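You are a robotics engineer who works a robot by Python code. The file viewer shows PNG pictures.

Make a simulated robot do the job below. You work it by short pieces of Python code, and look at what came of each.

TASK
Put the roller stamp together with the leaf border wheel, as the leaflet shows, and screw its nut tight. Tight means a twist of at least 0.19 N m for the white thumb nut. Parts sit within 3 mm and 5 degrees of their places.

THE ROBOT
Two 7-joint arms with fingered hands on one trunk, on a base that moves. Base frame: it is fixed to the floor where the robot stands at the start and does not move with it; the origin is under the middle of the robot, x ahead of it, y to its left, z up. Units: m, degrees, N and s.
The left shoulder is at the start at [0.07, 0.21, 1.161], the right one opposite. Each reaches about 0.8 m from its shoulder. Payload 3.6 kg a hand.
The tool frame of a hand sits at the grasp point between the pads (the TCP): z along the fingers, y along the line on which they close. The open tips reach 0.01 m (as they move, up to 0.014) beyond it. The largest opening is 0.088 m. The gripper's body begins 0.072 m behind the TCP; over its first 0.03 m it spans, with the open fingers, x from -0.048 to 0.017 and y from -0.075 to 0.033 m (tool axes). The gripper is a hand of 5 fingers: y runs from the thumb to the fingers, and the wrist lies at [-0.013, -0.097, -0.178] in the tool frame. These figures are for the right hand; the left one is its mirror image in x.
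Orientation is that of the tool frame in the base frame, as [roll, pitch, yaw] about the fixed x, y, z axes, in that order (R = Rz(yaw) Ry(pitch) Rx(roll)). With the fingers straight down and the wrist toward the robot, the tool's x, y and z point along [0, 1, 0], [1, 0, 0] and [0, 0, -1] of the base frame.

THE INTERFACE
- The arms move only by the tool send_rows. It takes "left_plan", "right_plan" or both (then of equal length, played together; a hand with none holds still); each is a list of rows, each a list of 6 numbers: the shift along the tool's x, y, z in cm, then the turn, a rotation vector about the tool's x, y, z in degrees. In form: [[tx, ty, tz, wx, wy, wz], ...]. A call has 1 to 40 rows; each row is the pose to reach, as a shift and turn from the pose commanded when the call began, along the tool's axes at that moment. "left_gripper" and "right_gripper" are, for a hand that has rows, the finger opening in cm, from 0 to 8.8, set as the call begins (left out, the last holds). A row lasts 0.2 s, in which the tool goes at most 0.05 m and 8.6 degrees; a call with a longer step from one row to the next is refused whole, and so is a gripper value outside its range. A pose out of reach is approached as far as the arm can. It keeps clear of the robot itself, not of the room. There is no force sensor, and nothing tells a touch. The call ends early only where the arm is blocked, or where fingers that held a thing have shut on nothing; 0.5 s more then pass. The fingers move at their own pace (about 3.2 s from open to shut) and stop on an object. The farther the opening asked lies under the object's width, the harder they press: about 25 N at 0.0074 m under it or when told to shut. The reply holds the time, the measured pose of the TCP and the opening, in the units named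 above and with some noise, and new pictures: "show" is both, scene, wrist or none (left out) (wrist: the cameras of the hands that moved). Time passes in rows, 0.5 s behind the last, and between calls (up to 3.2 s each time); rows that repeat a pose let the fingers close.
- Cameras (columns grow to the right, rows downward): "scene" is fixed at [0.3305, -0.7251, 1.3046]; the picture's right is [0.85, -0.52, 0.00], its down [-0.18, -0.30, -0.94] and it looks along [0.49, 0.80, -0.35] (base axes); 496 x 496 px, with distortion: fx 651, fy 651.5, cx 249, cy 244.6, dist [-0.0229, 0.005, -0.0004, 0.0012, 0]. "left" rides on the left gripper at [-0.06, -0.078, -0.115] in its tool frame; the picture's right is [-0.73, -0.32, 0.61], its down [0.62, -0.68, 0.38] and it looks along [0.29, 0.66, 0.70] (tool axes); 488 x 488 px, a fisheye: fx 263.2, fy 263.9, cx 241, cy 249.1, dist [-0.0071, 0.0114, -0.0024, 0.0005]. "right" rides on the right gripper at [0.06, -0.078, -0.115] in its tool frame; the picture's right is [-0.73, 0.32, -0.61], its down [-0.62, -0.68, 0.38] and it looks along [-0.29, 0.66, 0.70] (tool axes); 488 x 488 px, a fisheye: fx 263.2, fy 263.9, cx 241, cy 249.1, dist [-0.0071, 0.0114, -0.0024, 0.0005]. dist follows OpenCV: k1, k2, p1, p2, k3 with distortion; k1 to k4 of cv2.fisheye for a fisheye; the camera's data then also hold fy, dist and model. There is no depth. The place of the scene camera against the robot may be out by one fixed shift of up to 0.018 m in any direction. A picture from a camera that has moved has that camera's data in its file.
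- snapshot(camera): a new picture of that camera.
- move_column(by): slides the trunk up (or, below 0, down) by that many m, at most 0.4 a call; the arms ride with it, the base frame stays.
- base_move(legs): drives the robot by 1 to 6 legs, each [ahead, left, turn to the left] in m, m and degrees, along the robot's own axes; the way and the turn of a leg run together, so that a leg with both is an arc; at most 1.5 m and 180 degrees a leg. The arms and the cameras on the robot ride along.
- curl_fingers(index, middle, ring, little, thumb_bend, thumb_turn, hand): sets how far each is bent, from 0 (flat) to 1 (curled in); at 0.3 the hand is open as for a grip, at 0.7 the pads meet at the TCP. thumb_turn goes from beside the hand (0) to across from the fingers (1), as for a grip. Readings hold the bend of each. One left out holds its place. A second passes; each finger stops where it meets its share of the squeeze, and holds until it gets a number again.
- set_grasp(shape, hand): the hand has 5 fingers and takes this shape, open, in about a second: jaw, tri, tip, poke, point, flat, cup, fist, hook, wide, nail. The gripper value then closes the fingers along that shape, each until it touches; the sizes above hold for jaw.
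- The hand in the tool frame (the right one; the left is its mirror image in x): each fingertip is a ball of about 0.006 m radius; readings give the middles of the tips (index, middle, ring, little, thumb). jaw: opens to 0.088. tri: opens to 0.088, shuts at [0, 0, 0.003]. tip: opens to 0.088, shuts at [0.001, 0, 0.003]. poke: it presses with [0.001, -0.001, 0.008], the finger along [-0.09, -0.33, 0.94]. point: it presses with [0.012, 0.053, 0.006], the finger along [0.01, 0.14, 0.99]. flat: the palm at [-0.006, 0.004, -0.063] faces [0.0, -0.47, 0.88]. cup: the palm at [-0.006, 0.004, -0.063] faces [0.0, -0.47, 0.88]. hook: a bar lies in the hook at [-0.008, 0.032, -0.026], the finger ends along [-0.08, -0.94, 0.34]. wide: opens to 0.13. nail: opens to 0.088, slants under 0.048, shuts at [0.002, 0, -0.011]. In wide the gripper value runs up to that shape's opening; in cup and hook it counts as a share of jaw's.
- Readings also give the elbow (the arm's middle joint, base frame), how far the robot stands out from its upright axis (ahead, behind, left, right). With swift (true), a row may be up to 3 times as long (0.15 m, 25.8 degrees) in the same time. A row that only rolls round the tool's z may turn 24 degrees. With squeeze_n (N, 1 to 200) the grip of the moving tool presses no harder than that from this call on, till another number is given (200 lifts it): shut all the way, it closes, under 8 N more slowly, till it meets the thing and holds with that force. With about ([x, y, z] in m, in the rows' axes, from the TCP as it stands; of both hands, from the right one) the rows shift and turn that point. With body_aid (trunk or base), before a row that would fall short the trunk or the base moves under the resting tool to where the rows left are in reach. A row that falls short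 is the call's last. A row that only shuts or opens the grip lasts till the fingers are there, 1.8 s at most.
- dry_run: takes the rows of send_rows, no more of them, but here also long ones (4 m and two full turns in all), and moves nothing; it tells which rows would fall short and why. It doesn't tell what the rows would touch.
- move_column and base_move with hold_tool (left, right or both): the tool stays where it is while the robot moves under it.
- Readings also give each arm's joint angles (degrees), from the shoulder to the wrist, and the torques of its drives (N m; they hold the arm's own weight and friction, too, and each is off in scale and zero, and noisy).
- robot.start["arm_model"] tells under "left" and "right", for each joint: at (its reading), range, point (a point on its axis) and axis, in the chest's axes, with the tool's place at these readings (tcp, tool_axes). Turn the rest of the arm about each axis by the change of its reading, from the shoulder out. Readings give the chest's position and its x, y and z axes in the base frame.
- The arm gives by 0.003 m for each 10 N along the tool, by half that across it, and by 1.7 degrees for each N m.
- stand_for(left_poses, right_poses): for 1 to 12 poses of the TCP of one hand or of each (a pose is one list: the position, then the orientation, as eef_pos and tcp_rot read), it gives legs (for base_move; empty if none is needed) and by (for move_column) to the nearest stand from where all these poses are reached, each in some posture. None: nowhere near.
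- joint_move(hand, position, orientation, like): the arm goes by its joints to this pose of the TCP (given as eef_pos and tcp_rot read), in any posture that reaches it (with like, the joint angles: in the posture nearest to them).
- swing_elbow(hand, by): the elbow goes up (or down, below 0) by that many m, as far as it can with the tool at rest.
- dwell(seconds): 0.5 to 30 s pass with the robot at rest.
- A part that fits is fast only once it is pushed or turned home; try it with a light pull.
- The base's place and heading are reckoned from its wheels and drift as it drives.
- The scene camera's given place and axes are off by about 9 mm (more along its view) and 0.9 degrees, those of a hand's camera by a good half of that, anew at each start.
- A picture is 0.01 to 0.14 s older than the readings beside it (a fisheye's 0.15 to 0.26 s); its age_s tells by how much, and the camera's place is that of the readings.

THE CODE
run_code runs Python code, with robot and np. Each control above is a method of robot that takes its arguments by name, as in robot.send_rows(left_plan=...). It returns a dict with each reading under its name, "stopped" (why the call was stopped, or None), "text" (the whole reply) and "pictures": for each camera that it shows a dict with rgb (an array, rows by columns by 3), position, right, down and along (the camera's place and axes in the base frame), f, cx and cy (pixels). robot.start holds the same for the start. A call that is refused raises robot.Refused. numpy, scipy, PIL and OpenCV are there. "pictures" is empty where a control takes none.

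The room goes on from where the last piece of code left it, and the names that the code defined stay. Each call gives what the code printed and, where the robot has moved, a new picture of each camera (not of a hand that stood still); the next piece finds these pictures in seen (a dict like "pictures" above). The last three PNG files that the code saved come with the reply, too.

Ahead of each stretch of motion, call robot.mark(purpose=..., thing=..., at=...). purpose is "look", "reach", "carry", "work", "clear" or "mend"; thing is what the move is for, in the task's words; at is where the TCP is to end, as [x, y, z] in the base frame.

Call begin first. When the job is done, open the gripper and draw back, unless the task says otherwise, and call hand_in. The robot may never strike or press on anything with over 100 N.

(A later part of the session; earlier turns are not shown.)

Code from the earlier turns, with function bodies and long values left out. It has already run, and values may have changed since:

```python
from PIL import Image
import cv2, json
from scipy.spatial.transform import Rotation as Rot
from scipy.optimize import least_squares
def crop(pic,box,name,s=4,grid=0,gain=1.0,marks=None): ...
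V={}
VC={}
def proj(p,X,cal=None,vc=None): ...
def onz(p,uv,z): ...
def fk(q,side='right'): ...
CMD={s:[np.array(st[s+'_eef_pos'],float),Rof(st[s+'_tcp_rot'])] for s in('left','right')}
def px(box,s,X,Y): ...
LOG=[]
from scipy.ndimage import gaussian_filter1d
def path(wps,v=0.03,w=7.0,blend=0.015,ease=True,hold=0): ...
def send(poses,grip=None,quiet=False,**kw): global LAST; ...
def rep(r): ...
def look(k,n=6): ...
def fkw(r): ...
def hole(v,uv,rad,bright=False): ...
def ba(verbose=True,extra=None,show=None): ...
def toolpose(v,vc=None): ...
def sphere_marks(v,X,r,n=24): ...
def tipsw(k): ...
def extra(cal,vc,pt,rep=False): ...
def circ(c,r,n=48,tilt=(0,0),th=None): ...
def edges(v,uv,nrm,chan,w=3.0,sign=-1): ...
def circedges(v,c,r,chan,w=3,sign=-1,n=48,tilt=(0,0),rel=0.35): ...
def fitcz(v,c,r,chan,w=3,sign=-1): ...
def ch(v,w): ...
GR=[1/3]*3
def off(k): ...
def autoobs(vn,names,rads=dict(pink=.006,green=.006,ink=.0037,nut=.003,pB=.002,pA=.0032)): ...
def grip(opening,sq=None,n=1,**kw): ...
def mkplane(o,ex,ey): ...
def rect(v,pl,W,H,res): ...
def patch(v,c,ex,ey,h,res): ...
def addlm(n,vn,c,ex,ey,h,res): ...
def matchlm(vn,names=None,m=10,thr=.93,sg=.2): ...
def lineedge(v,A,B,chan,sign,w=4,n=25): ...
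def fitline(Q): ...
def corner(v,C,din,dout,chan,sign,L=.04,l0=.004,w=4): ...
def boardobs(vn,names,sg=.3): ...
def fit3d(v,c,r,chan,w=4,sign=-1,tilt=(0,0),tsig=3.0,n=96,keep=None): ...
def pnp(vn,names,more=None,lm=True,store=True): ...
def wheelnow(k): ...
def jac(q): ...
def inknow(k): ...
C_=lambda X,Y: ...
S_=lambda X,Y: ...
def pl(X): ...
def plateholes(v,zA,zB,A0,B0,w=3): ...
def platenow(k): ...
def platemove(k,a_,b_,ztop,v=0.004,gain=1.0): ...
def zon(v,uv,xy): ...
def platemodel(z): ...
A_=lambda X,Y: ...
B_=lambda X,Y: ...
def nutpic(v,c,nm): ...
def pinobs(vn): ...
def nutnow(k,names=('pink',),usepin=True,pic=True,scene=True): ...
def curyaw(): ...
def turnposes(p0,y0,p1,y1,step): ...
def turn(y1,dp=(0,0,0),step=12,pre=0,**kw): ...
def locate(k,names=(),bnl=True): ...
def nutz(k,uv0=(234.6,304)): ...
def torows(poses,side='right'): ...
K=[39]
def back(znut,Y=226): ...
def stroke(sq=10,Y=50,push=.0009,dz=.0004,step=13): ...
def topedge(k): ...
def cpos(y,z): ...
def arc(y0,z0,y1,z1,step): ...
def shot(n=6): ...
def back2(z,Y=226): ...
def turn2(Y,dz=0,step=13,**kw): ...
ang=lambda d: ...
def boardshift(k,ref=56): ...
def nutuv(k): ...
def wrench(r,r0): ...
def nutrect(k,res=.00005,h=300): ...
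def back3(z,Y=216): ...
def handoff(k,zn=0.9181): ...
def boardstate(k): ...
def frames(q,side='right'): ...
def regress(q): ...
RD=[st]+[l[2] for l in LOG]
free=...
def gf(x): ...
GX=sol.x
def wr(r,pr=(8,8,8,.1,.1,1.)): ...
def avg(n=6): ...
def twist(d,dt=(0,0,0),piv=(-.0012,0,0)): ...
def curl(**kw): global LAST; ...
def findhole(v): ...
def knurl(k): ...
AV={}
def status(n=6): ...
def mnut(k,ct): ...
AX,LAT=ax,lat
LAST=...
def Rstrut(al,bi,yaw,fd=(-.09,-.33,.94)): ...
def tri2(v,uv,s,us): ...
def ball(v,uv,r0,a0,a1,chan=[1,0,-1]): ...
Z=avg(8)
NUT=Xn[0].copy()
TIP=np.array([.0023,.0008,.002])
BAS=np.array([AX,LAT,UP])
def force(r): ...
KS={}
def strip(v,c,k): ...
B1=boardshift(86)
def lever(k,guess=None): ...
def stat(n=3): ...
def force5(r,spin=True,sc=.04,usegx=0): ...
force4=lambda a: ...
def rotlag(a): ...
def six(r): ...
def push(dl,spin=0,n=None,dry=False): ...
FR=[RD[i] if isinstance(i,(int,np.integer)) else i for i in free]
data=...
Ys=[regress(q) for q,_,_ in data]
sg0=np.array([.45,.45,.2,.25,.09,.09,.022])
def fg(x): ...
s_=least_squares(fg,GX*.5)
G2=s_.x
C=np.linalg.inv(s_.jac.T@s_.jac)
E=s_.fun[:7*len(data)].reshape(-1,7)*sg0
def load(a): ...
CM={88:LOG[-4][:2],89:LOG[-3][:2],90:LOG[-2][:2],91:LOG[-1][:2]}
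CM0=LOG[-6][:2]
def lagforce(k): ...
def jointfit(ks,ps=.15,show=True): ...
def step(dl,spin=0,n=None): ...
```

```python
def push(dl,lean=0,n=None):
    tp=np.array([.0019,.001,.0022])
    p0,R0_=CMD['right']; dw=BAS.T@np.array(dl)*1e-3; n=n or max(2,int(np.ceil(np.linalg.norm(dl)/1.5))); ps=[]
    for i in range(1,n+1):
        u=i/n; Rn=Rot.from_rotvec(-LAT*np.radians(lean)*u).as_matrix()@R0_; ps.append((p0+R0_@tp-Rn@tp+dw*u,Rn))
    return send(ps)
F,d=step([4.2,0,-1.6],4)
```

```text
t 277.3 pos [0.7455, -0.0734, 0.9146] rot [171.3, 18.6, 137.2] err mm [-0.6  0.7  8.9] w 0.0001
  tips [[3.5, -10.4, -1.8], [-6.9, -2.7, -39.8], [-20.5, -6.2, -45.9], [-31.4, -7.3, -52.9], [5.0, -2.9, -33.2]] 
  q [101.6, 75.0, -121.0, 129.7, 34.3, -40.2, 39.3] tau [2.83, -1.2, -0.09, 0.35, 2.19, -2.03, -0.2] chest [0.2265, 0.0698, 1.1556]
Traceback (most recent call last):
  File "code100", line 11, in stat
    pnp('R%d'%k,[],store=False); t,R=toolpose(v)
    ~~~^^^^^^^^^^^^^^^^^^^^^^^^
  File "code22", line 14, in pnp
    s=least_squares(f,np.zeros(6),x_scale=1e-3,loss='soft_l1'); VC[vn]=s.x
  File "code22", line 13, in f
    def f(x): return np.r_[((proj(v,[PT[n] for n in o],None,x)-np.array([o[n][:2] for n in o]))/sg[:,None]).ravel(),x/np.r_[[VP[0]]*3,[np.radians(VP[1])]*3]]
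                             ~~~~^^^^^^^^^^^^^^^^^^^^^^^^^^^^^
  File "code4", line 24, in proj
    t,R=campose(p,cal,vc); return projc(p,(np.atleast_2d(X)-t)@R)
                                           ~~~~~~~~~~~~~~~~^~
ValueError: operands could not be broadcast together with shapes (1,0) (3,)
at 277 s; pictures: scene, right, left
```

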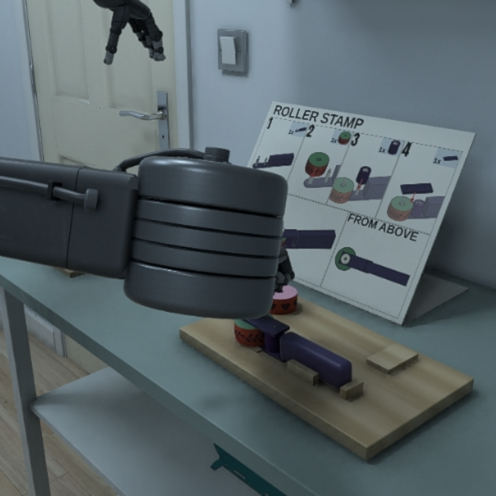

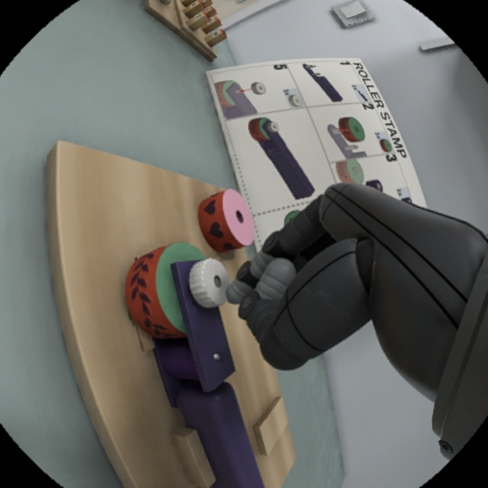

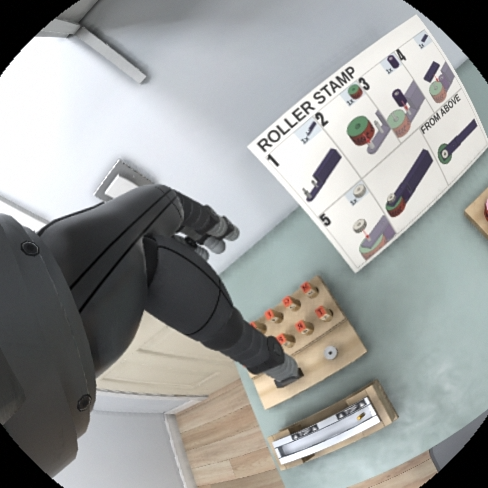

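```python
k=K[0]-1; print(k); v=V['R%d'%k]; s=V['S%d'%k]
VC['R%d'%k]=VC['R92']
c,r_,e=fitcz(v,onz(v,(217.5,281.5),NUT[2]),.0032,ch(v,GR),3,1); print(BAS@(c-NUT)*1e3,r_); print(strip(v,c,k))
t,R=toolpose(v); print('tip rel nut',BAS@(t+R@np.array(LAST['right_fingertips'][0])-c)*1e3, 'board',(boardshift(k)-B1).round(1).tolist())
Image.fromarray(np.vstack(list(KS.values())[-4:])).save('c.png')
crop(v,(160,235,290,405),'a.png',7,10,1.3); crop(s,(222,277,362,407),'b.png',8,10,2.0)
AV[k]=LAST; CM[k]=LOG[-1][:2]; x=jointfit(sorted(CM))
```

```text
93
[  5.7107 -19.5134   0.    ] 0.002639475809285025
(np.float64(4.125905224324188), np.float64(2.4566073803053863))
tip rel nut [14.7725 19.3796 -7.3439] board [[-0.2, 0.2], [0.0, 0.0], [-0.2, 0.2]]
scales [-0.13 -0.03 -0.11 -0.09  0.28  0.16 -0.33] [0.05 0.06 0.05 0.06 0.07 0.06 0.06]
88 F [  3.7  -7.  -22.4] +- [0.5 1.2 1.6] res [ 0.2  0.  -0.3  0.1 -0.2  0.3 -1. ] | lag [-1.9  1.   8.5] body [-0.3 -1.1  1.1] F by give [  5.6 -19.5 -28.1]
89 F [  9.7  -8.6 -25. ] +- [0.7 1.2 1.8] res [ 0.2 -0.6  0.3 -0.3  0.3  0.1 -0.7] | lag [-4.8  1.8 12. ] body [-2.6 -1.1  0.7] F by give [  7.6 -28.3 -42.7]
90 F [  9.7  -8.5 -24.6] +- [0.7 1.2 1.8] res [-0.1 -0.6  0.5 -0.3  0.4  0.  -0.7] | lag [-4.8  1.4 12. ] body [-2.6 -1.1  0.7] F by give [  7.3 -26.  -42.4]
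91 F [ 11.9  -2.  -34.5] +- [1.4 1.8 2.6] res [ 0.1 -0.4  0.2 -0.2  0.4 -0.1 -0.2] | lag [-6.4 -1.8 13.2] body [-3.3 -2.9  3. ] F by give [ 18.2 -17.2 -37.9]
92 F [ 14.3  -2.6 -38.1] +- [1.5 2.  2.8] res [ 0.5 -0.3 -0.  -0.2  0.4  0.1 -0.9] | lag [-6.9 -1.9 15.1] body [-2.4 -2.7  0.6] F by give [ 26.1 -19.8 -53. ]
93 F [  8.  -11.4  -9.9] +- [0.9 1.4 1.5] res [-1.5  4.  -1.6  2.2 -3.3  0.5  2.6] | lag [-1.2  1.8  8.6] body [ 0.6 -0.9 -0.7] F by give [  7.9 -26.9 -36.6]
at 277 s; pictures: c.png, a.png, b.png
```

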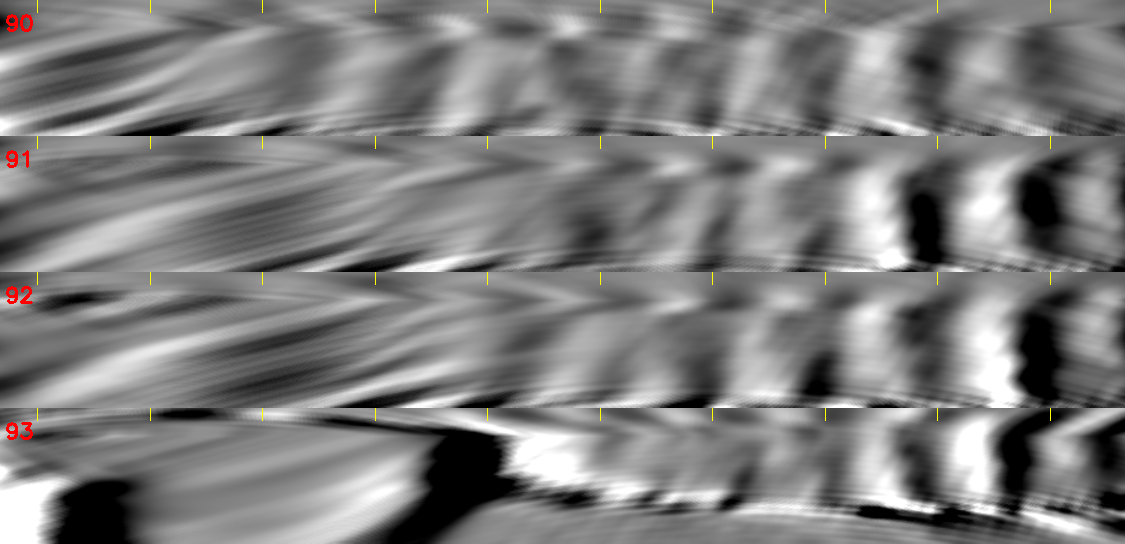

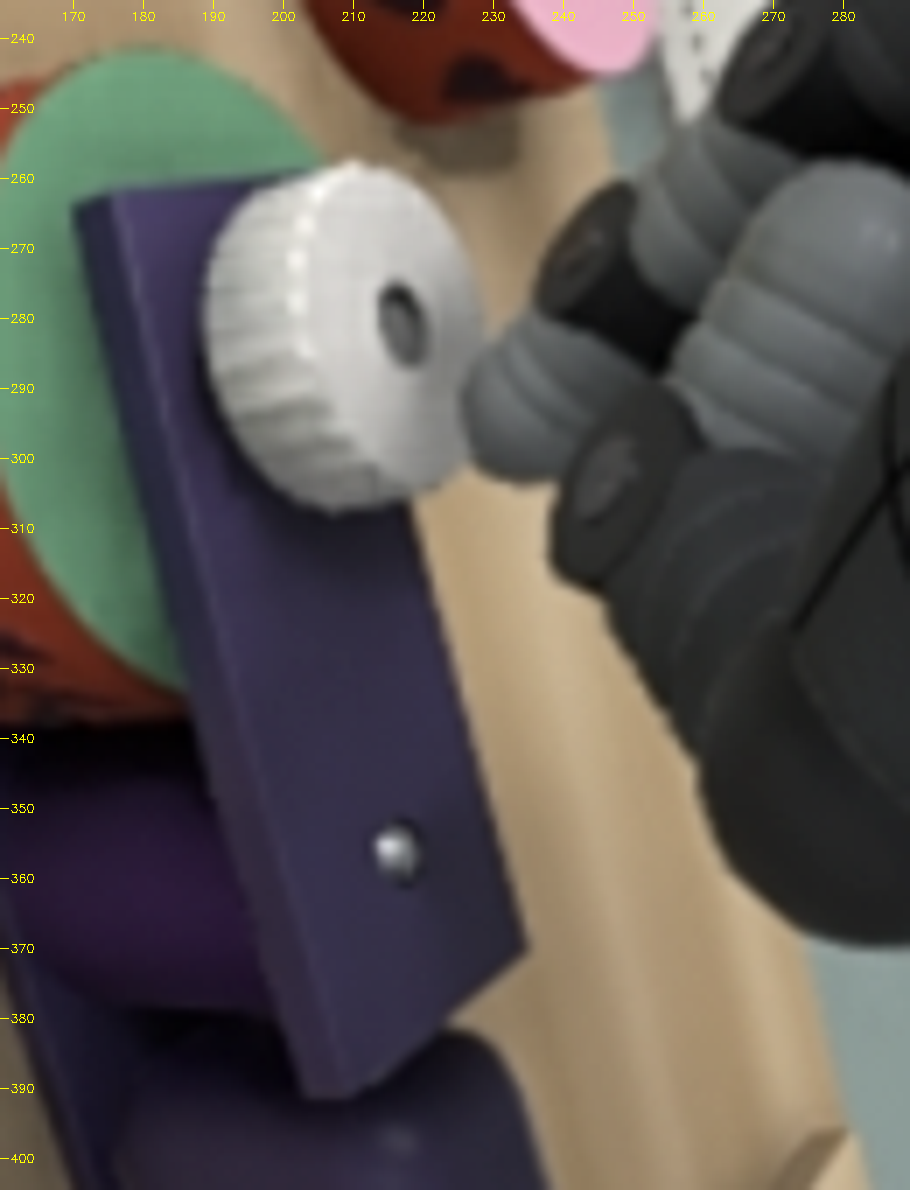

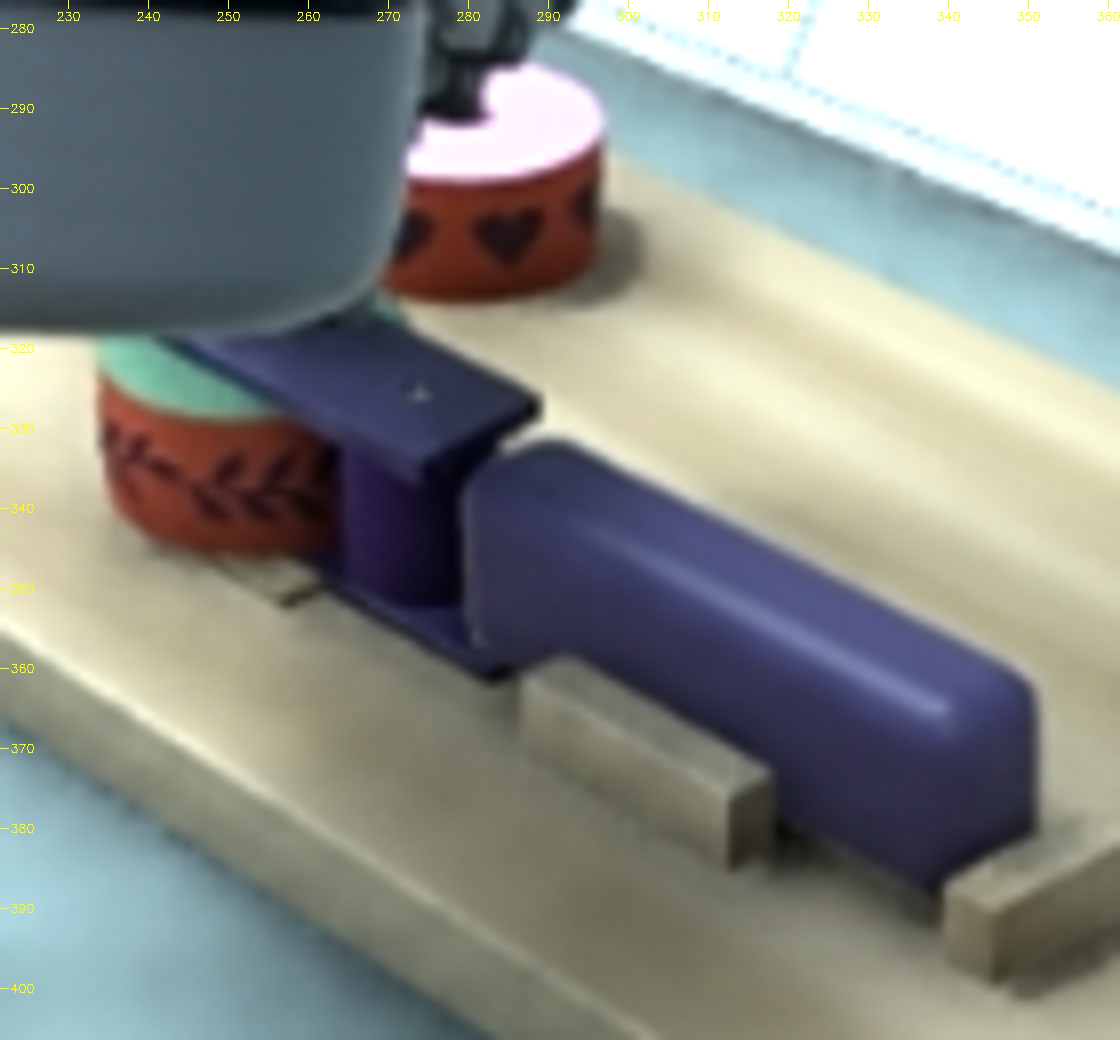

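```python
del CM[93]
LAST=robot.dwell(seconds=0.5); rep(LAST); print(LAST['right_bend'])
k=shot(10); print(k); v=V['R%d'%k]; s=V['S%d'%k]
print(v['position'],V['R93']['position'],V['R92']['position'])
try: pnp('R%d'%k,[],store=False)
except Exception as e: print('no marks'); VC['R%d'%k]=VC['R92']
c,r_,e=fitcz(v,onz(v,(217.5,281.5),NUT[2]),.0032,ch(v,GR),3,1); print(BAS@(c-NUT)*1e3,r_); print(strip(v,c,k))
t,R=toolpose(v); print('tip rel nut',BAS@(t+R@np.array(LAST['right_fingertips'][0])-c)*1e3, 'board',(boardshift(k)-B1).round(1).tolist(),off(k))
Image.fromarray(np.vstack(list(KS.values())[-4:])).save('c.png')
crop(v,(160,235,290,405),'a.png',7,10,1.3); crop(s,(222,277,362,407),'b.png',8,10,2.0)
AV[k]=LAST; CM[k]=LOG[-1][:2]; x=jointfit(sorted(CM))
```

```text
t 277.8 pos [0.743, -0.076, 0.9135] rot [171.4, 18.6, 137.3] err mm [-3.1 -1.9  7.8] w 0.0001
  tips [[4.1, -12.6, -3.1], [-6.9, -2.7, -39.8], [-20.5, -6.2, -45.9], [-31.4, -7.3, -52.9], [5.0, -4.3, -34.0]] 
  q [101.6, 75.0, -121.1, 129.8, 34.3, -40.5, 39.1] tau [1.26, -2.27, -0.13, 1.09, 1.32, -0.34, 0.07] chest [0.2255, 0.069, 1.1555]
[0.76, 0.93, 0.95, 0.96, 1.0, 1.0]
94
[ 0.6153 -0.0844  0.9909] [ 0.6157 -0.0842  0.9904] [ 0.6121 -0.0813  1.0001]
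R94 11 marks; large res {} vc [ 0.4  0.   0.2  0.1 -0.2  0.2]
[  6.525  -18.6743   0.    ] 0.002412082171680263
(np.float64(-6.498170299174149), np.float64(0.38689544901111433))
tip rel nut [16.119  15.4713 -5.5029] board [[-0.2, 0.0], [0.0, 0.0], [-0.2, 0.2]] (array([-0.0008, -0.0015,  0.0079]), array([-0.3853, -0.1593,  0.0807]))
scales [-0.12  0.01 -0.11 -0.06  0.25  0.16 -0.34] [0.05 0.06 0.05 0.07 0.07 0.06 0.06]
88 F [  3.8  -7.4 -22.5] +- [0.5 1.1 1.6] res [-0.1  0.2 -0.5  0.5 -0.6  0.3 -1. ] | lag [-1.9  1.   8.5] body [-0.3 -1.1  1.1] F by give [  5.6 -19.5 -28.1]
89 F [  9.8  -9.2 -25. ] +- [0.7 1.2 1.8] res [-0.1 -0.3 -0.   0.1 -0.1  0.1 -0.7] | lag [-4.8  1.8 12. ] body [-2.6 -1.1  0.7] F by give [  7.6 -28.3 -42.7]
90 F [  9.8  -9.1 -24.7] +- [0.7 1.2 1.8] res [-0.4 -0.3  0.2  0.  -0.   0.  -0.6] | lag [-4.8  1.4 12. ] body [-2.6 -1.1  0.7] F by give [  7.3 -26.  -42.4]
91 F [ 12.   -2.7 -34.4] +- [1.4 1.8 2.5] res [-0.2 -0.1  0.2 -0.1  0.1 -0.   0. ] | lag [-6.4 -1.8 13.2] body [-3.3 -2.9  3. ] F by give [ 18.2 -17.2 -37.9]
92 F [ 14.3  -3.4 -38. ] +- [1.5 1.9 2.7] res [ 0.2  0.  -0.1 -0.1  0.2  0.2 -0.7] | lag [-6.9 -1.9 15.1] body [-2.4 -2.7  0.6] F by give [ 26.1 -19.8 -53. ]
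94 F [ -1.5  -0.9 -18.2] +- [0.7 1.2 1.6] res [ 0.5  0.2 -0.  -0.5  0.4  0.2  0. ] | lag [ 1.  -1.   7.5] body [ 0.8 -1.7 -0.7] F by give [ -5.2 -12.5 -31.2]
at 278 s; pictures: scene, c.png, a.png, b.png
```

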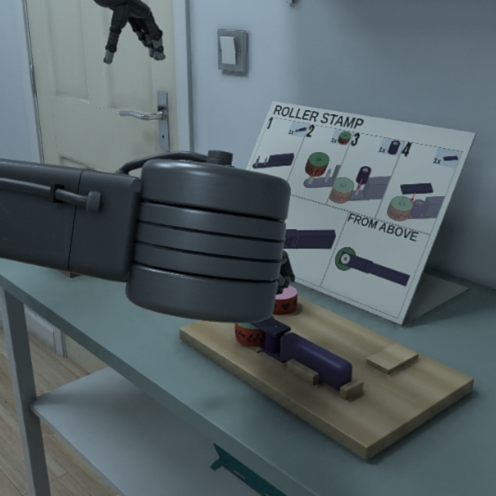

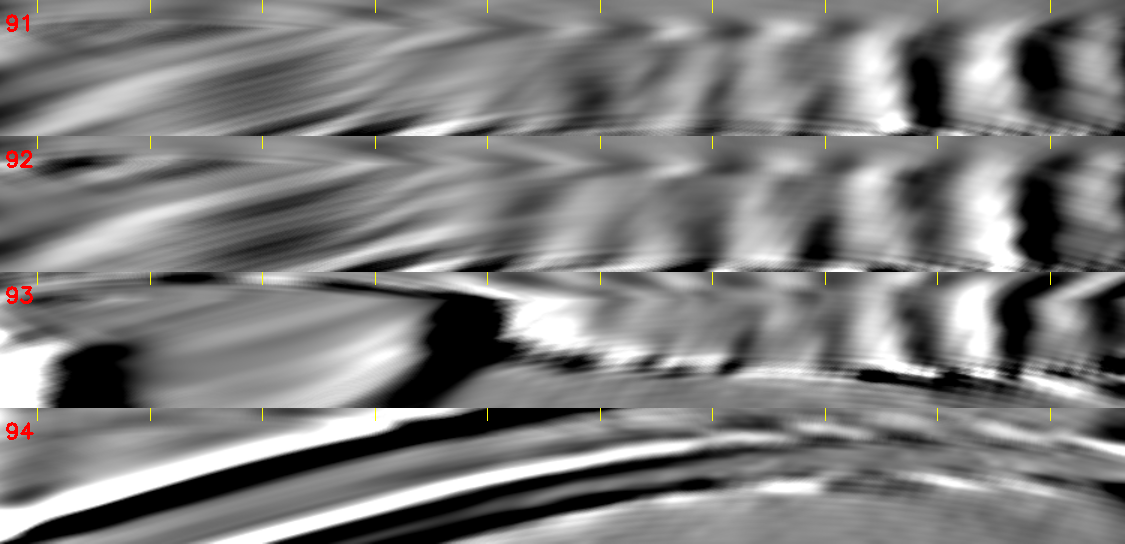

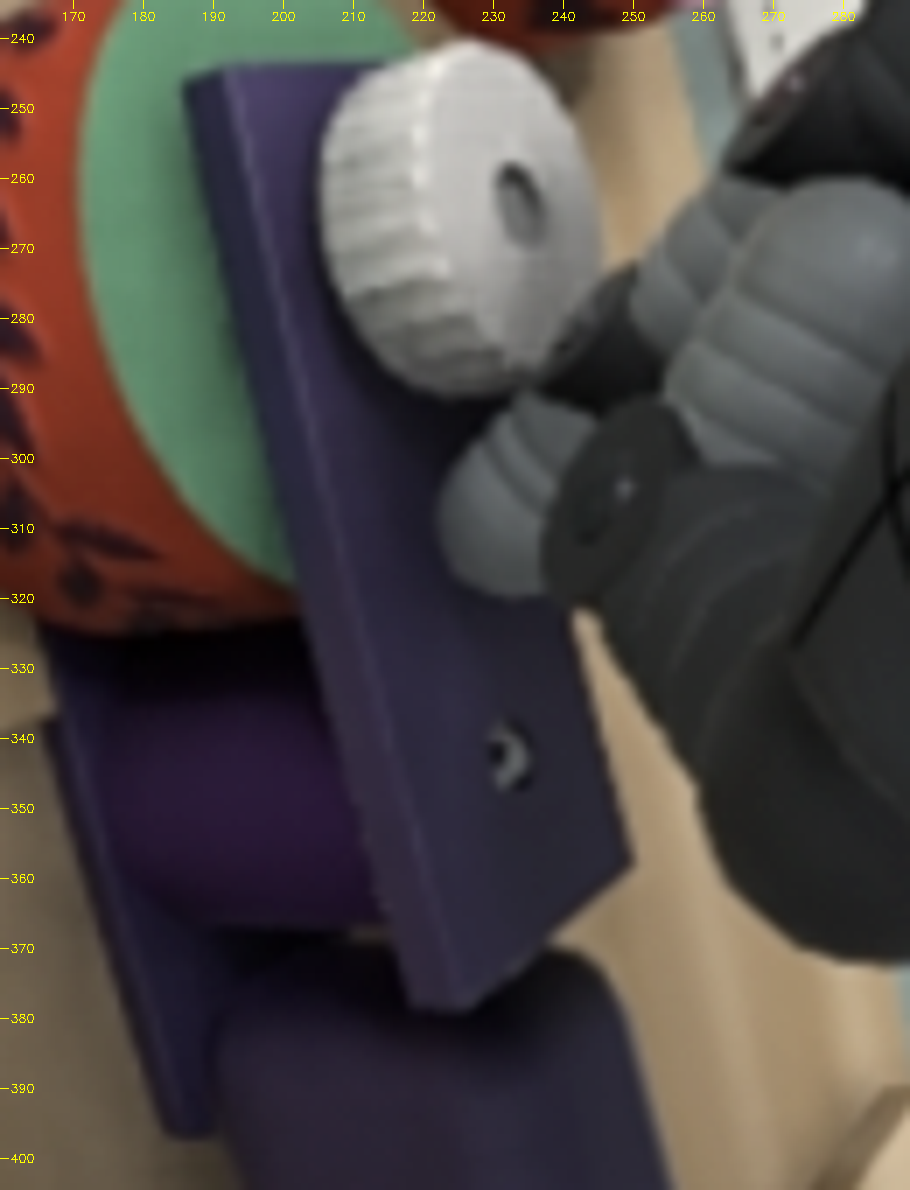

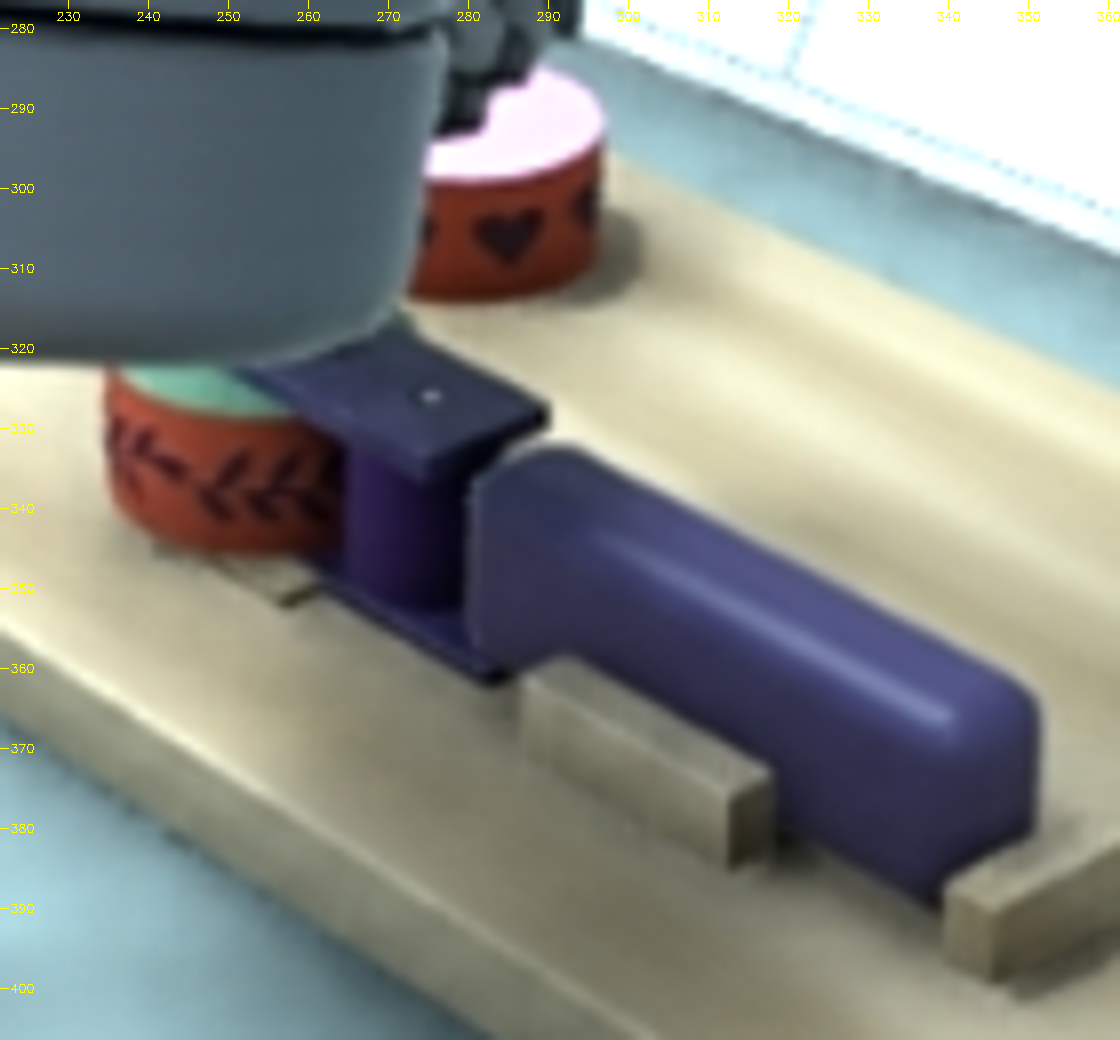

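```python
def strip2(k,uv):
    v=V['R%d'%k]; c,r_,e=fitcz(v,onz(v,uv,NUT[2]),.0032,ch(v,GR),3,1)
    th=np.radians(np.arange(140,250,.1)); rows=[]; g=v['rgb'].astype(np.float32).mean(2)
    for rr,dz_ in [(r_,0) for r_ in np.arange(.010,.0121,.0001)]+[(.0121,d) for d in np.arange(0,.009,.0001)]:
        uv_=proj(v,circ(c-[0,0,dz_],rr,th=th)).astype(np.float32); rows.append(cv2.remap(g,uv_[None,:,0],uv_[None,:,1],cv2.INTER_CUBIC)[0])
    I=np.array(rows); H=I/gaussian_filter1d(I,76,axis=1)-1
    z=(H[35:95,300:800].mean(0)*np.hanning(500)*np.exp(-24j*th[300:800])).sum()
    im=cv2.cvtColor(cv2.resize(np.clip(128+H*1000,0,255).astype(np.uint8),None,fx=1,fy=1.2),cv2.COLOR_GRAY2RGB); cv2.putText(im,str(k),(5,30),0,.7,(255,0,0),2)
    print(k,(BAS@(c-NUT)*1e3).round(1),round(r_*1e3,2),'phase',round(-np.degrees(np.angle(z))/24,2),round(abs(z),1)); return im,c
ims=[strip2(k,uv) for k,uv in((86,(217.7,316.9)),(87,(227.7,307)),(88,(226.5,312)),(89,(227.5,308.5)),(90,(227.5,308)),(91,(223.5,298)),(92,(224.5,292.5)),(94,(234,264)))]
Image.fromarray(np.vstack([i[0] for i in ims])).save('c.png')
c=ims[-1][1]; t,R=toolpose(V['R94']); print('tip rel nut',BAS@(t+R@np.array(LAST['right_fingertips'][0])-c)*1e3,'rigid',BAS@(t+R@TIP-c)*1e3,'unloaded',BAS@(CMD['right'][0]+[-.0015,-.0011,.0011]+R@TIP-c)*1e3)
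```

```text
86 [-0.1 -0.2  0. ] 3.21 phase -7.5 6.0
87 [ 0.1 -0.1  0. ] 3.24 phase 7.17 5.6
88 [-0.1 -1.6  0. ] 3.23 phase 7.36 5.1
89 [ 0.7 -1.2  0. ] 3.22 phase 7.42 6.1
90 [ 1.3 -1.3  0. ] 3.23 phase 7.14 6.0
91 [ 1.6 -0.6  0. ] 3.14 phase 6.36 11.7
92 [ 1.5 -1.2  0. ] 3.13 phase 6.25 10.2
94 [ 0.2 -1.   0. ] 3.22 phase 6.83 12.5
tip rel nut [22.4353 -2.2441 -5.5029] rigid [15.6883 10.3227 -7.8185] unloaded [ 15.1508   9.6818 -14.5999]
at 278 s; pictures: c.png
```

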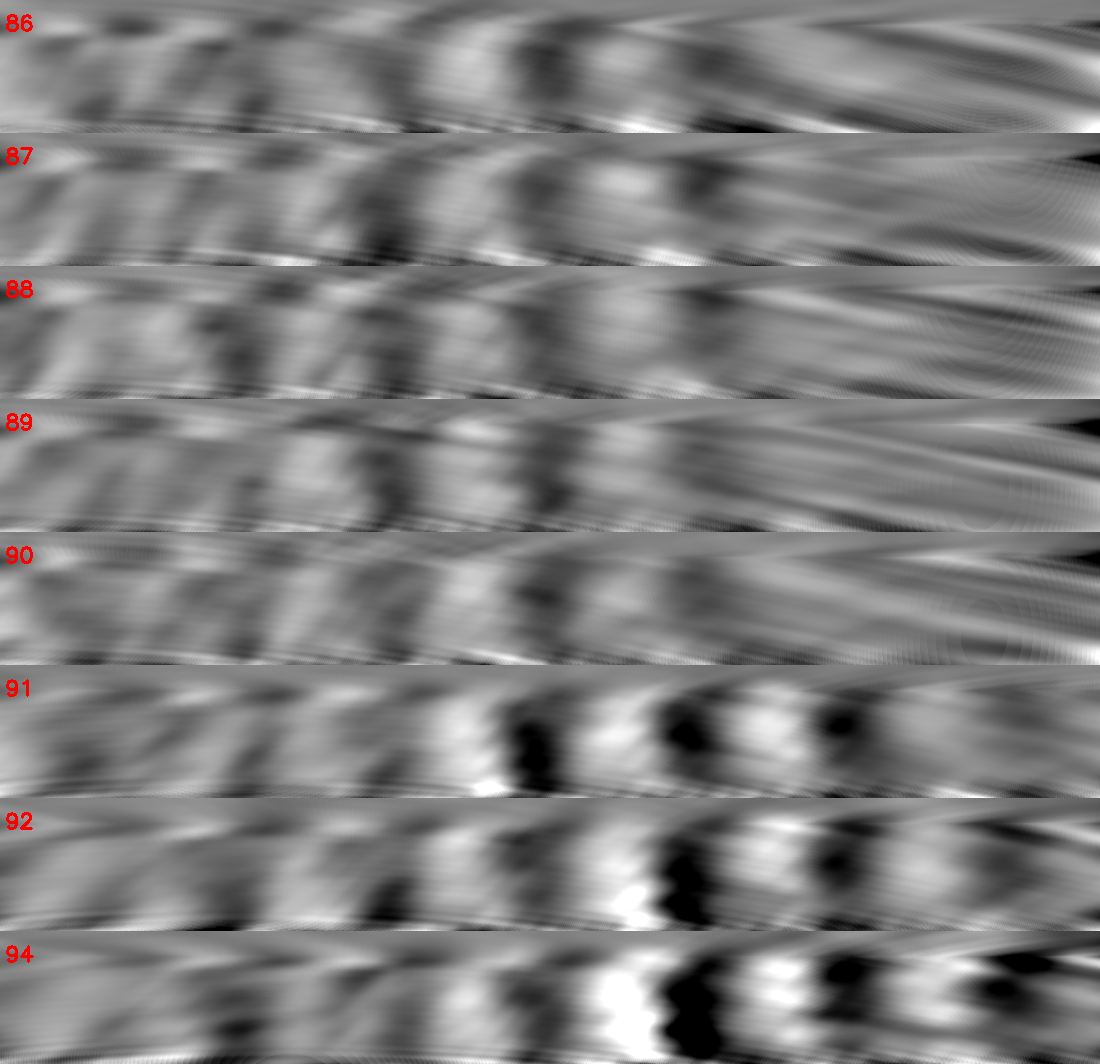

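```python
XF=x.copy()
def wr2(r,pr=(8,8,8,.08,.04,1.)):
    q=r['right_joint angles']; d=(np.array(r['right_joint torques'])-XF[35:42])/(1+XF[28:35])-regress(q)@XF[:28]
    J=jac(q); Rt=fk(q)[1]; Jt=np.vstack([Rt.T@J[:3],Rt.T@J[3:]]); sg=sg0/(1+XF[28:35])
    A=np.vstack([Jt.T/sg[:,None],np.diag(1/np.array(pr))]); x=np.linalg.lstsq(A,np.r_[d/sg,np.zeros(6)],rcond=None)[0]
    return x,np.sqrt(np.diag(np.linalg.inv(A.T@A)))
for p,R,r in LOG:
    if 155<r['time']<245:
        x,sd=wr2(r); print(r['time'],r['right_tcp_rot'][2],r['right_width'],'j7',r['right_joint torques'][6],'F',x[:3].round(1),'Mz',x[5].round(3),'+-',sd[5].round(3),'Tx',round(r['right_fingertips'][4][0]*1e3,1))
for k in(78,79,80): print(k,wr2(AV[k])[0].round(3))
for n,o in list(globals().items()):
    if isinstance(o,dict) and 'right_joint torques' in o: print(n,o['time'],'sd' in o,wr2(o)[0].round(3))
```

```text
156.8 -133.7 0.0357 j7 -0.01 F [ 0.2 -0.3 -0.1] Mz -0.04 +- 0.044 Tx -0.1
158.4 -133.8 0.0182 j7 0.01 F [ 0.1  0.5 -0.6] Mz 0.005 +- 0.044 Tx -0.2
161.0 139.9 0.0171 j7 0.04 F [ 0.1 -0.  -1.5] Mz 0.043 +- 0.049 Tx -1.2
163.1 57.9 0.0179 j7 0.01 F [-1.8  0.2 -1.5] Mz 0.072 +- 0.045 Tx -1.2
167.8 -133.9 0.035 j7 -0.01 F [ 0.  -0.2 -0.1] Mz -0.034 +- 0.044 Tx -5.1
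169.9 -134.0 0.0 j7 0.0 F [-0.   0.3  0.5] Mz 0.002 +- 0.044 Tx 1.1
171.0 -135.8 0.0 j7 0.01 F [ 0.4 -0.4 -1.8] Mz -0.008 +- 0.044 Tx 1.0
173.0 -143.8 0.0372 j7 0.03 F [-0.2  0.1 -0.2] Mz 0.04 +- 0.045 Tx 0.3
174.2 -143.8 0.0372 j7 -0.02 F [-0.6  0.2  0.4] Mz -0.028 +- 0.045 Tx 0.3
176.0 -143.8 0.0189 j7 0.0 F [-0.1  0.6 -0.8] Mz -0.021 +- 0.045 Tx 1.7
177.9 175.9 0.0182 j7 0.06 F [ 0.7 -0.2 -1.3] Mz 0.072 +- 0.048 Tx -0.5
179.7 136.2 0.0179 j7 0.06 F [ 0.3 -0.9 -1.4] Mz 0.083 +- 0.049 Tx 0.3
181.5 96.2 0.0177 j7 0.05 F [-1.4 -1.  -1.5] Mz 0.137 +- 0.045 Tx -1.4
183.0 62.4 0.0174 j7 0.04 F [-5.   1.6 -0.4] Mz 0.235 +- 0.045 Tx -1.6
188.7 -144.1 0.0386 j7 -0.01 F [-0.4  0.1  0.4] Mz -0.012 +- 0.045 Tx -0.9
188.9 -144.1 0.0386 j7 0.01 F [ 0.5 -0.3 -0.5] Mz -0.003 +- 0.045 Tx -0.9
191.0 -144.1 0.0187 j7 0.0 F [ 0.3 -0.5 -0.7] Mz -0.01 +- 0.045 Tx -0.9
192.6 -179.5 0.0161 j7 0.1 F [-0.9 -1.4 -0.3] Mz 0.233 +- 0.047 Tx -5.9
194.3 144.1 0.0083 j7 -0.03 F [-2.5 -3.8 -1. ] Mz 0.055 +- 0.05 Tx 2.9
195.8 144.0 0.0 j7 0.01 F [ 0.1 -0.2  0.1] Mz 0.005 +- 0.05 Tx 2.0
197.9 116.1 0.0382 j7 0.02 F [-0.3 -0.7 -0.6] Mz 0.033 +- 0.046 Tx 0.1
199.3 116.1 0.0382 j7 0.03 F [0.1 1.9 1.5] Mz 0.031 +- 0.046 Tx 0.1
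203.9 115.9 0.0161 j7 -0.04 F [ 1.4 -1.9  1.3] Mz -0.102 +- 0.046 Tx 1.3
205.6 104.3 0.0158 j7 -0.03 F [-2.4 -1.7  2. ] Mz 0.069 +- 0.045 Tx -3.8
212.4 104.1 0.0359 j7 0.0 F [-0.1 -0.   0. ] Mz -0.011 +- 0.045 Tx -0.7
215.5 104.1 0.0359 j7 -0.02 F [-0.1 -0.3 -0.7] Mz -0.052 +- 0.045 Tx -0.7
217.4 104.1 0.0123 j7 0.02 F [ 2.3 -1.3  1.9] Mz -0.025 +- 0.045 Tx 0.8
223.3 94.2 0.0152 j7 -0.01 F [-0.3 -2.   4.5] Mz 0.051 +- 0.045 Tx -3.0
236.1 110.1 0.0384 j7 -0.01 F [ 0.1 -0.1 -0.3] Mz -0.037 +- 0.046 Tx -0.7
240.2 110.0 0.0384 j7 0.02 F [-0.6 -1.1 -1.7] Mz 0.035 +- 0.046 Tx -0.7
242.0 109.9 0.015 j7 -0.04 F [ 0.5 -1.1  2.4] Mz -0.066 +- 0.046 Tx 1.2
243.3 99.3 0.0154 j7 -0.04 F [-2.5 -0.3 -0.3] Mz 0.013 +- 0.045 Tx -3.3
78 [ 2.417 -0.215  5.681  0.026  0.005  0.152]
79 [-0.039 -0.148 -0.164 -0.002  0.002 -0.006]
80 [-3.118 -0.986  1.137 -0.006  0.001  0.076]
st 0.0 False [ 0.226 -0.125  0.118 -0.012 -0.005 -0.001]
r 277.3 False [  4.038 -14.314   7.385   0.177   0.029  -0.267]
LAST 277.8 False [ 7.208 -1.586 16.236 -0.019 -0.009  0.016]
a 273.7 True [  1.367 -17.444  31.858   0.005  -0.002  -0.075]
FREE 188.7 False [-0.448  0.143  0.381 -0.026  0.003 -0.012]
F0 201.9 True [-0.033  0.138  0.106 -0.005  0.001 -0.002]
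Z 259.7 True [ 0.021 -0.068 -0.119 -0.004  0.001 -0.011]
at 278 s; pictures: none, as the robot has not moved
```

```python
NUT2=c.copy(); p0,RS2=CMD['right']
p1=p0+BAS.T@np.array([1.0,0,24.5])*1e-3
p2=p0+BAS.T@np.array([-15.15-6.0,-9.7+10.8,14.6+10.3])*1e-3
robot.mark(purpose="mend",thing="white thumb nut",at=[float(x) for x in p2])
ps=path([(p1+[0,0,.003],RS2),(p2,RS2)],v=.005,blend=.002); print(len(ps)); r=send(ps)
Z2=avg(4); k=shot(10); v=V['R%d'%k]; s=V['S%d'%k]; pnp('R%d'%k,[],store=False); t,R=toolpose(v); print(k,off(k),Z2['right_fingertips'][0])
im,c=strip2(k,proj(v,NUT2)[0]); print('rigid tip rel nut',BAS@(t+R@TIP-c)*1e3,'ball px',ball(v,(237.6,294.3),9.8,95,225,GR))
crop(v,(180,255,280,355),'a.png',10,10,1.2); crop(s,(222,277,362,407),'b.png',8,10,2.0)
```

```text
14
t 281.0 pos [0.7412, -0.0541, 0.9308] rot [171.5, 18.4, 137.2] err mm [-2.9 -1.1  0.2] w 0.0001
  tips [[2.0, -0.3, 1.8], [-6.9, -2.7, -39.8], [-20.5, -6.2, -45.9], [-31.4, -7.3, -52.9], [4.9, -3.1, -34.1]] 
  q [102.5, 72.2, -118.4, 131.8, 36.8, -45.0, 40.7] tau [8.07, -2.14, 6.24, 0.8, -0.57, 0.27, 0.03] chest [0.2268, 0.07, 1.1561]
R95 9 marks; large res {} vc [ 0.4 -0.6  1.5 -0.1  0.  -0.2]
95 (array([-0.0019, -0.0016,  0.0013]), array([-0.312 ,  0.0294,  0.0413])) [ 0.002  -0.0003  0.0018]
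95 [-0.  0.  0.] 3.24 phase 6.4 10.7
rigid tip rel nut [-5.3005  9.3847 10.4912] ball px [237.3532 295.649   10.0518]
at 283 s; pictures: scene, right, a.png, b.png
```

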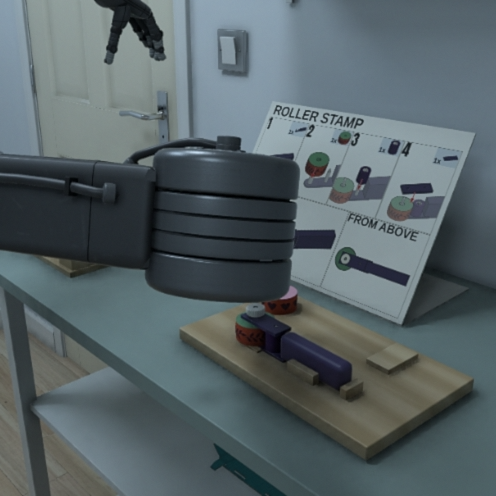

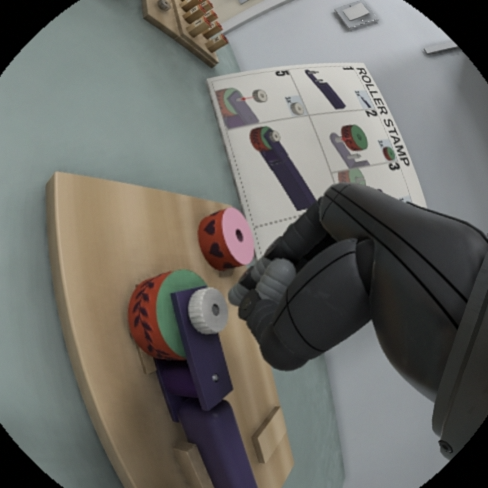

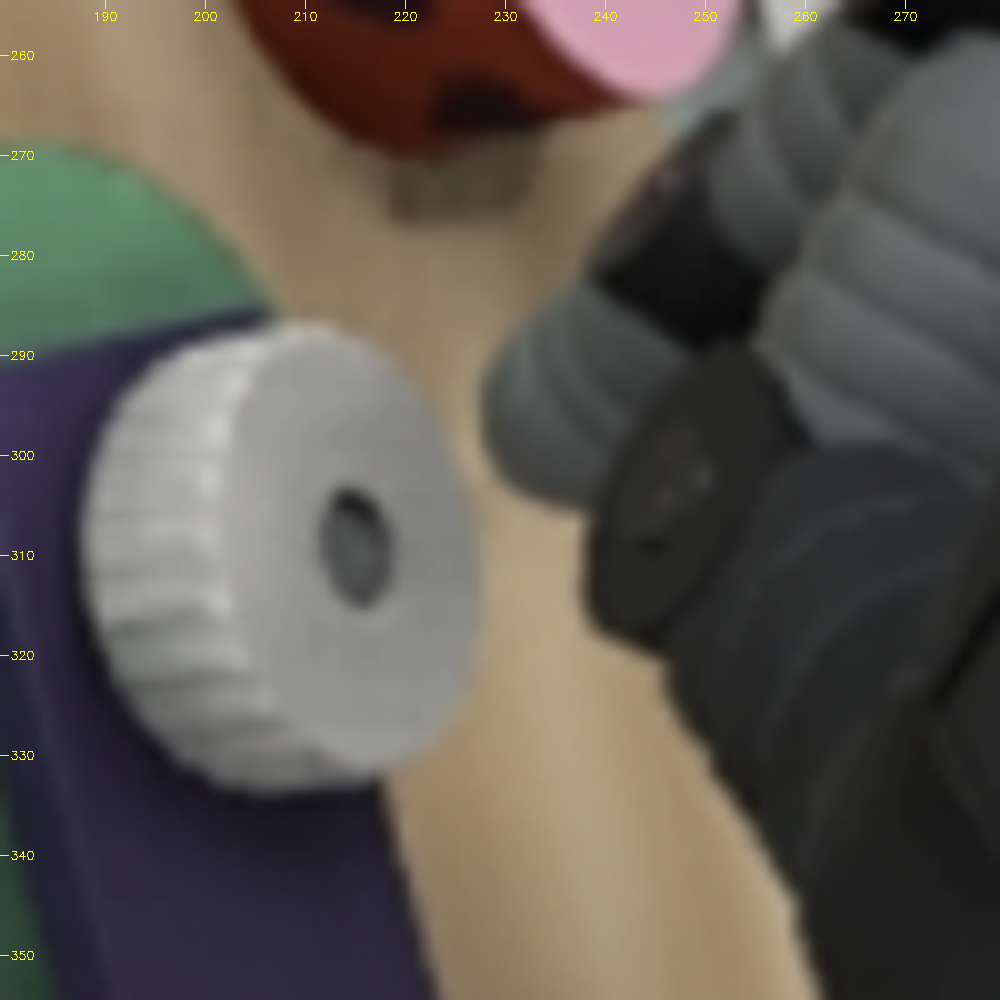

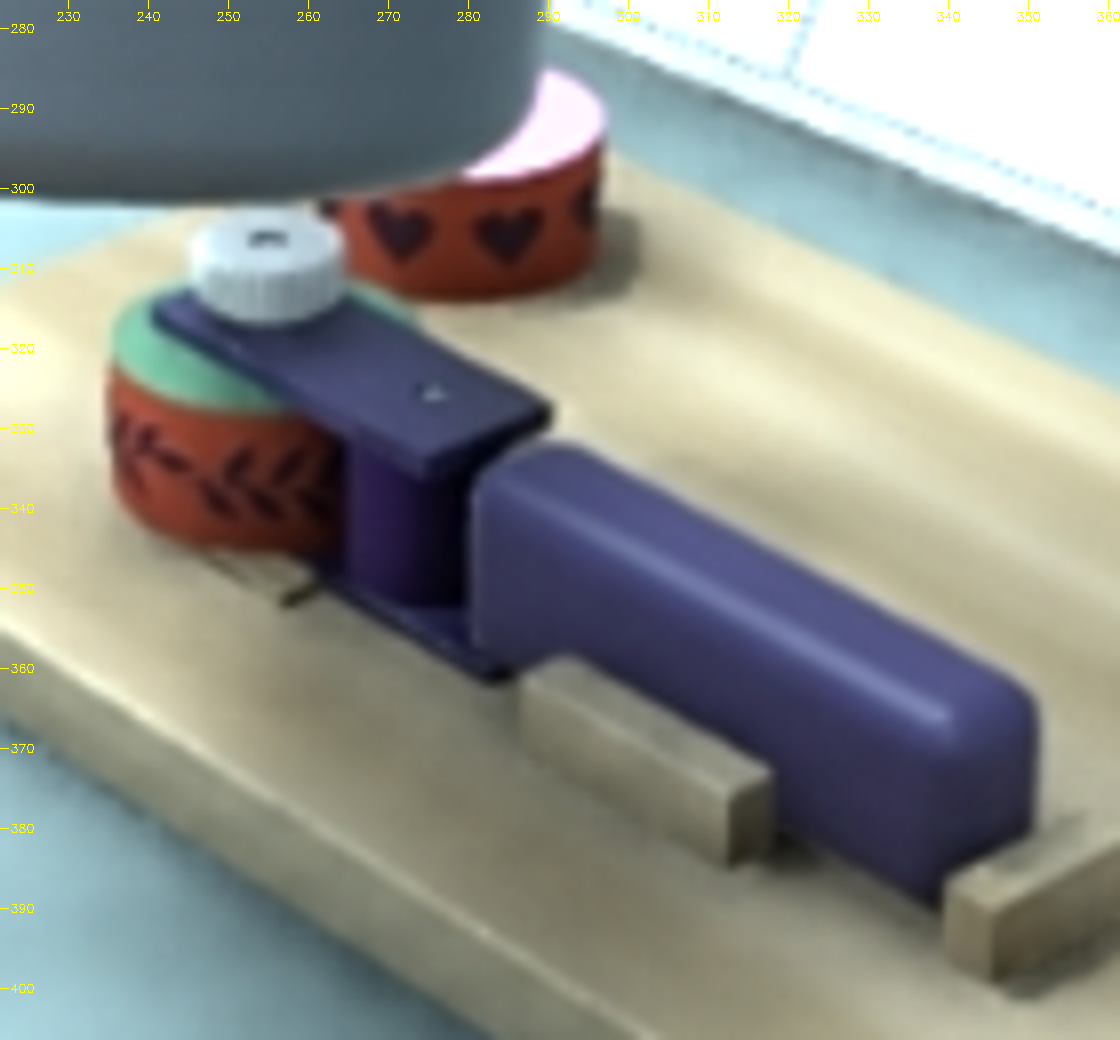

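```python
data.append((Z2['right_joint angles'],Z2['right_joint torques'],2.0)); Ys.append(regress(Z2['right_joint angles']))
x=jointfit(sorted(CM))
def ball2(v,uv,a0=125,a1=230,r0=9.85):
    g=ch(v,GR).astype(np.float32); uv=np.array(uv,float)
    for it in range(4):
        E=[]
        for a in np.radians(np.arange(a0,a1,4)):
            rr=np.arange(r0-2,r0+2,.05); X=(uv[0]+rr*np.cos(a)).astype(np.float32); Y=(uv[1]+rr*np.sin(a)).astype(np.float32)
            p=cv2.remap(g,X[None],Y[None],cv2.INTER_CUBIC)[0]; dp=gaussian_filter1d(p,10,order=1); i=dp.argmax(); E.append((X[i],Y[i]))
        E=np.array(E,float); uv=least_squares(lambda x:np.hypot(*(E-x).T)-r0,uv,loss='cauchy',f_scale=.3).x
    return uv
def where(k,hu,bu):
    v=V['R%d'%k]; t,R=toolpose(v); c=fitcz(v,onz(v,hu,NUT[2]),.0032,ch(v,GR),3,1)[0]; b=ball2(v,bu,a0=100)
    tp=np.array((AV[k] if k in AV else Z2)['right_fingertips'][0])
    f=least_squares(lambda x:np.r_[(proj(v,t+R@x)[0]-b)/.4,(x-tp)/.0009,(x[0]-.0021)/.0006,(x[2]-.002-.3*(x[1]-.0005))/.0006],tp,x_scale=1e-3)
    d=BAS@(t+R@f.x-c)*1e3; print(k,'ball',b.round(1),'tip',(f.x*1e3).round(1),'rel nut',d.round(1)); return d
for k,hu,bu in((86,(217.7,316.9),(237.6,294.3)),(87,(227.7,307),(237.6,294.5)),(88,(226.5,312),(236.3,298.7)),(89,(227.5,308.5),(237.4,296.6)),(90,(227.5,308),(237.4,296.4)),(91,(223.5,298),(239,295)),(92,(224.5,292.5),(239.8,293)),(95,(215,309),(237.4,295.6))): where(k,hu,bu)
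```

```text
scales [-0.12  0.   -0.11 -0.06  0.25  0.16 -0.34] [0.05 0.06 0.05 0.07 0.07 0.06 0.06]
88 F [  3.8  -7.4 -22.5] +- [0.5 1.1 1.6] res [-0.1  0.2 -0.5  0.5 -0.6  0.3 -1. ] | lag [-1.9  1.   8.5] body [-0.3 -1.1  1.1] F by give [  5.6 -19.5 -28.1]
89 F [  9.8  -9.2 -25. ] +- [0.7 1.2 1.8] res [-0.1 -0.3 -0.   0.1 -0.1  0.1 -0.7] | lag [-4.8  1.8 12. ] body [-2.6 -1.1  0.7] F by give [  7.6 -28.3 -42.7]
90 F [  9.8  -9.2 -24.6] +- [0.7 1.2 1.7] res [-0.4 -0.3  0.2  0.  -0.   0.  -0.6] | lag [-4.8  1.4 12. ] body [-2.6 -1.1  0.7] F by give [  7.3 -26.  -42.4]
91 F [ 12.1  -2.9 -34.2] +- [1.3 1.8 2.5] res [-0.2 -0.1  0.2 -0.1  0.1 -0.  -0. ] | lag [-6.4 -1.8 13.2] body [-3.3 -2.9  3. ] F by give [ 18.2 -17.2 -37.9]
92 F [ 14.5  -3.6 -37.8] +- [1.5 1.9 2.7] res [ 0.2  0.1 -0.1 -0.1  0.2  0.2 -0.7] | lag [-6.9 -1.9 15.1] body [-2.4 -2.7  0.6] F by give [ 26.1 -19.8 -53. ]
94 F [ -1.5  -0.9 -18.2] +- [0.7 1.2 1.6] res [ 0.5  0.2 -0.  -0.4  0.4  0.2 -0. ] | lag [ 1.  -1.   7.5] body [ 0.8 -1.7 -0.7] F by give [ -5.2 -12.5 -31.2]
86 ball [237.7 294.2] tip [2.3 0.6 1.9] rel nut [-4.5 12.3 10.2]
87 ball [237.7 294.4] tip [2.3 0.4 1.9] rel nut [-1.7  9.3  3.2]
88 ball [236.  298.6] tip [ 2.7 -3.   1. ] rel nut [-1.4  9.9  2.7]
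89 ball [237.3 296.2] tip [ 2.2 -0.7  1.9] rel nut [-0.4 10.2  2.5]
90 ball [237.3 295.4] tip [ 2.4 -0.3  1.8] rel nut [-0.4 10.4  2.5]
91 ball [238.6 295.9] tip [ 1.6 -0.   1.8] rel nut [ 1.2 10.5  2.6]
92 ball [240.1 293.5] tip [1.3 2.  2.1] rel nut [ 2.6 10.5  2.5]
95 ball [237.1 295.7] tip [ 2.3 -0.4  1.9] rel nut [-4.5  8.5 10.4]
at 283 s; pictures: none, as the robot has not moved
```

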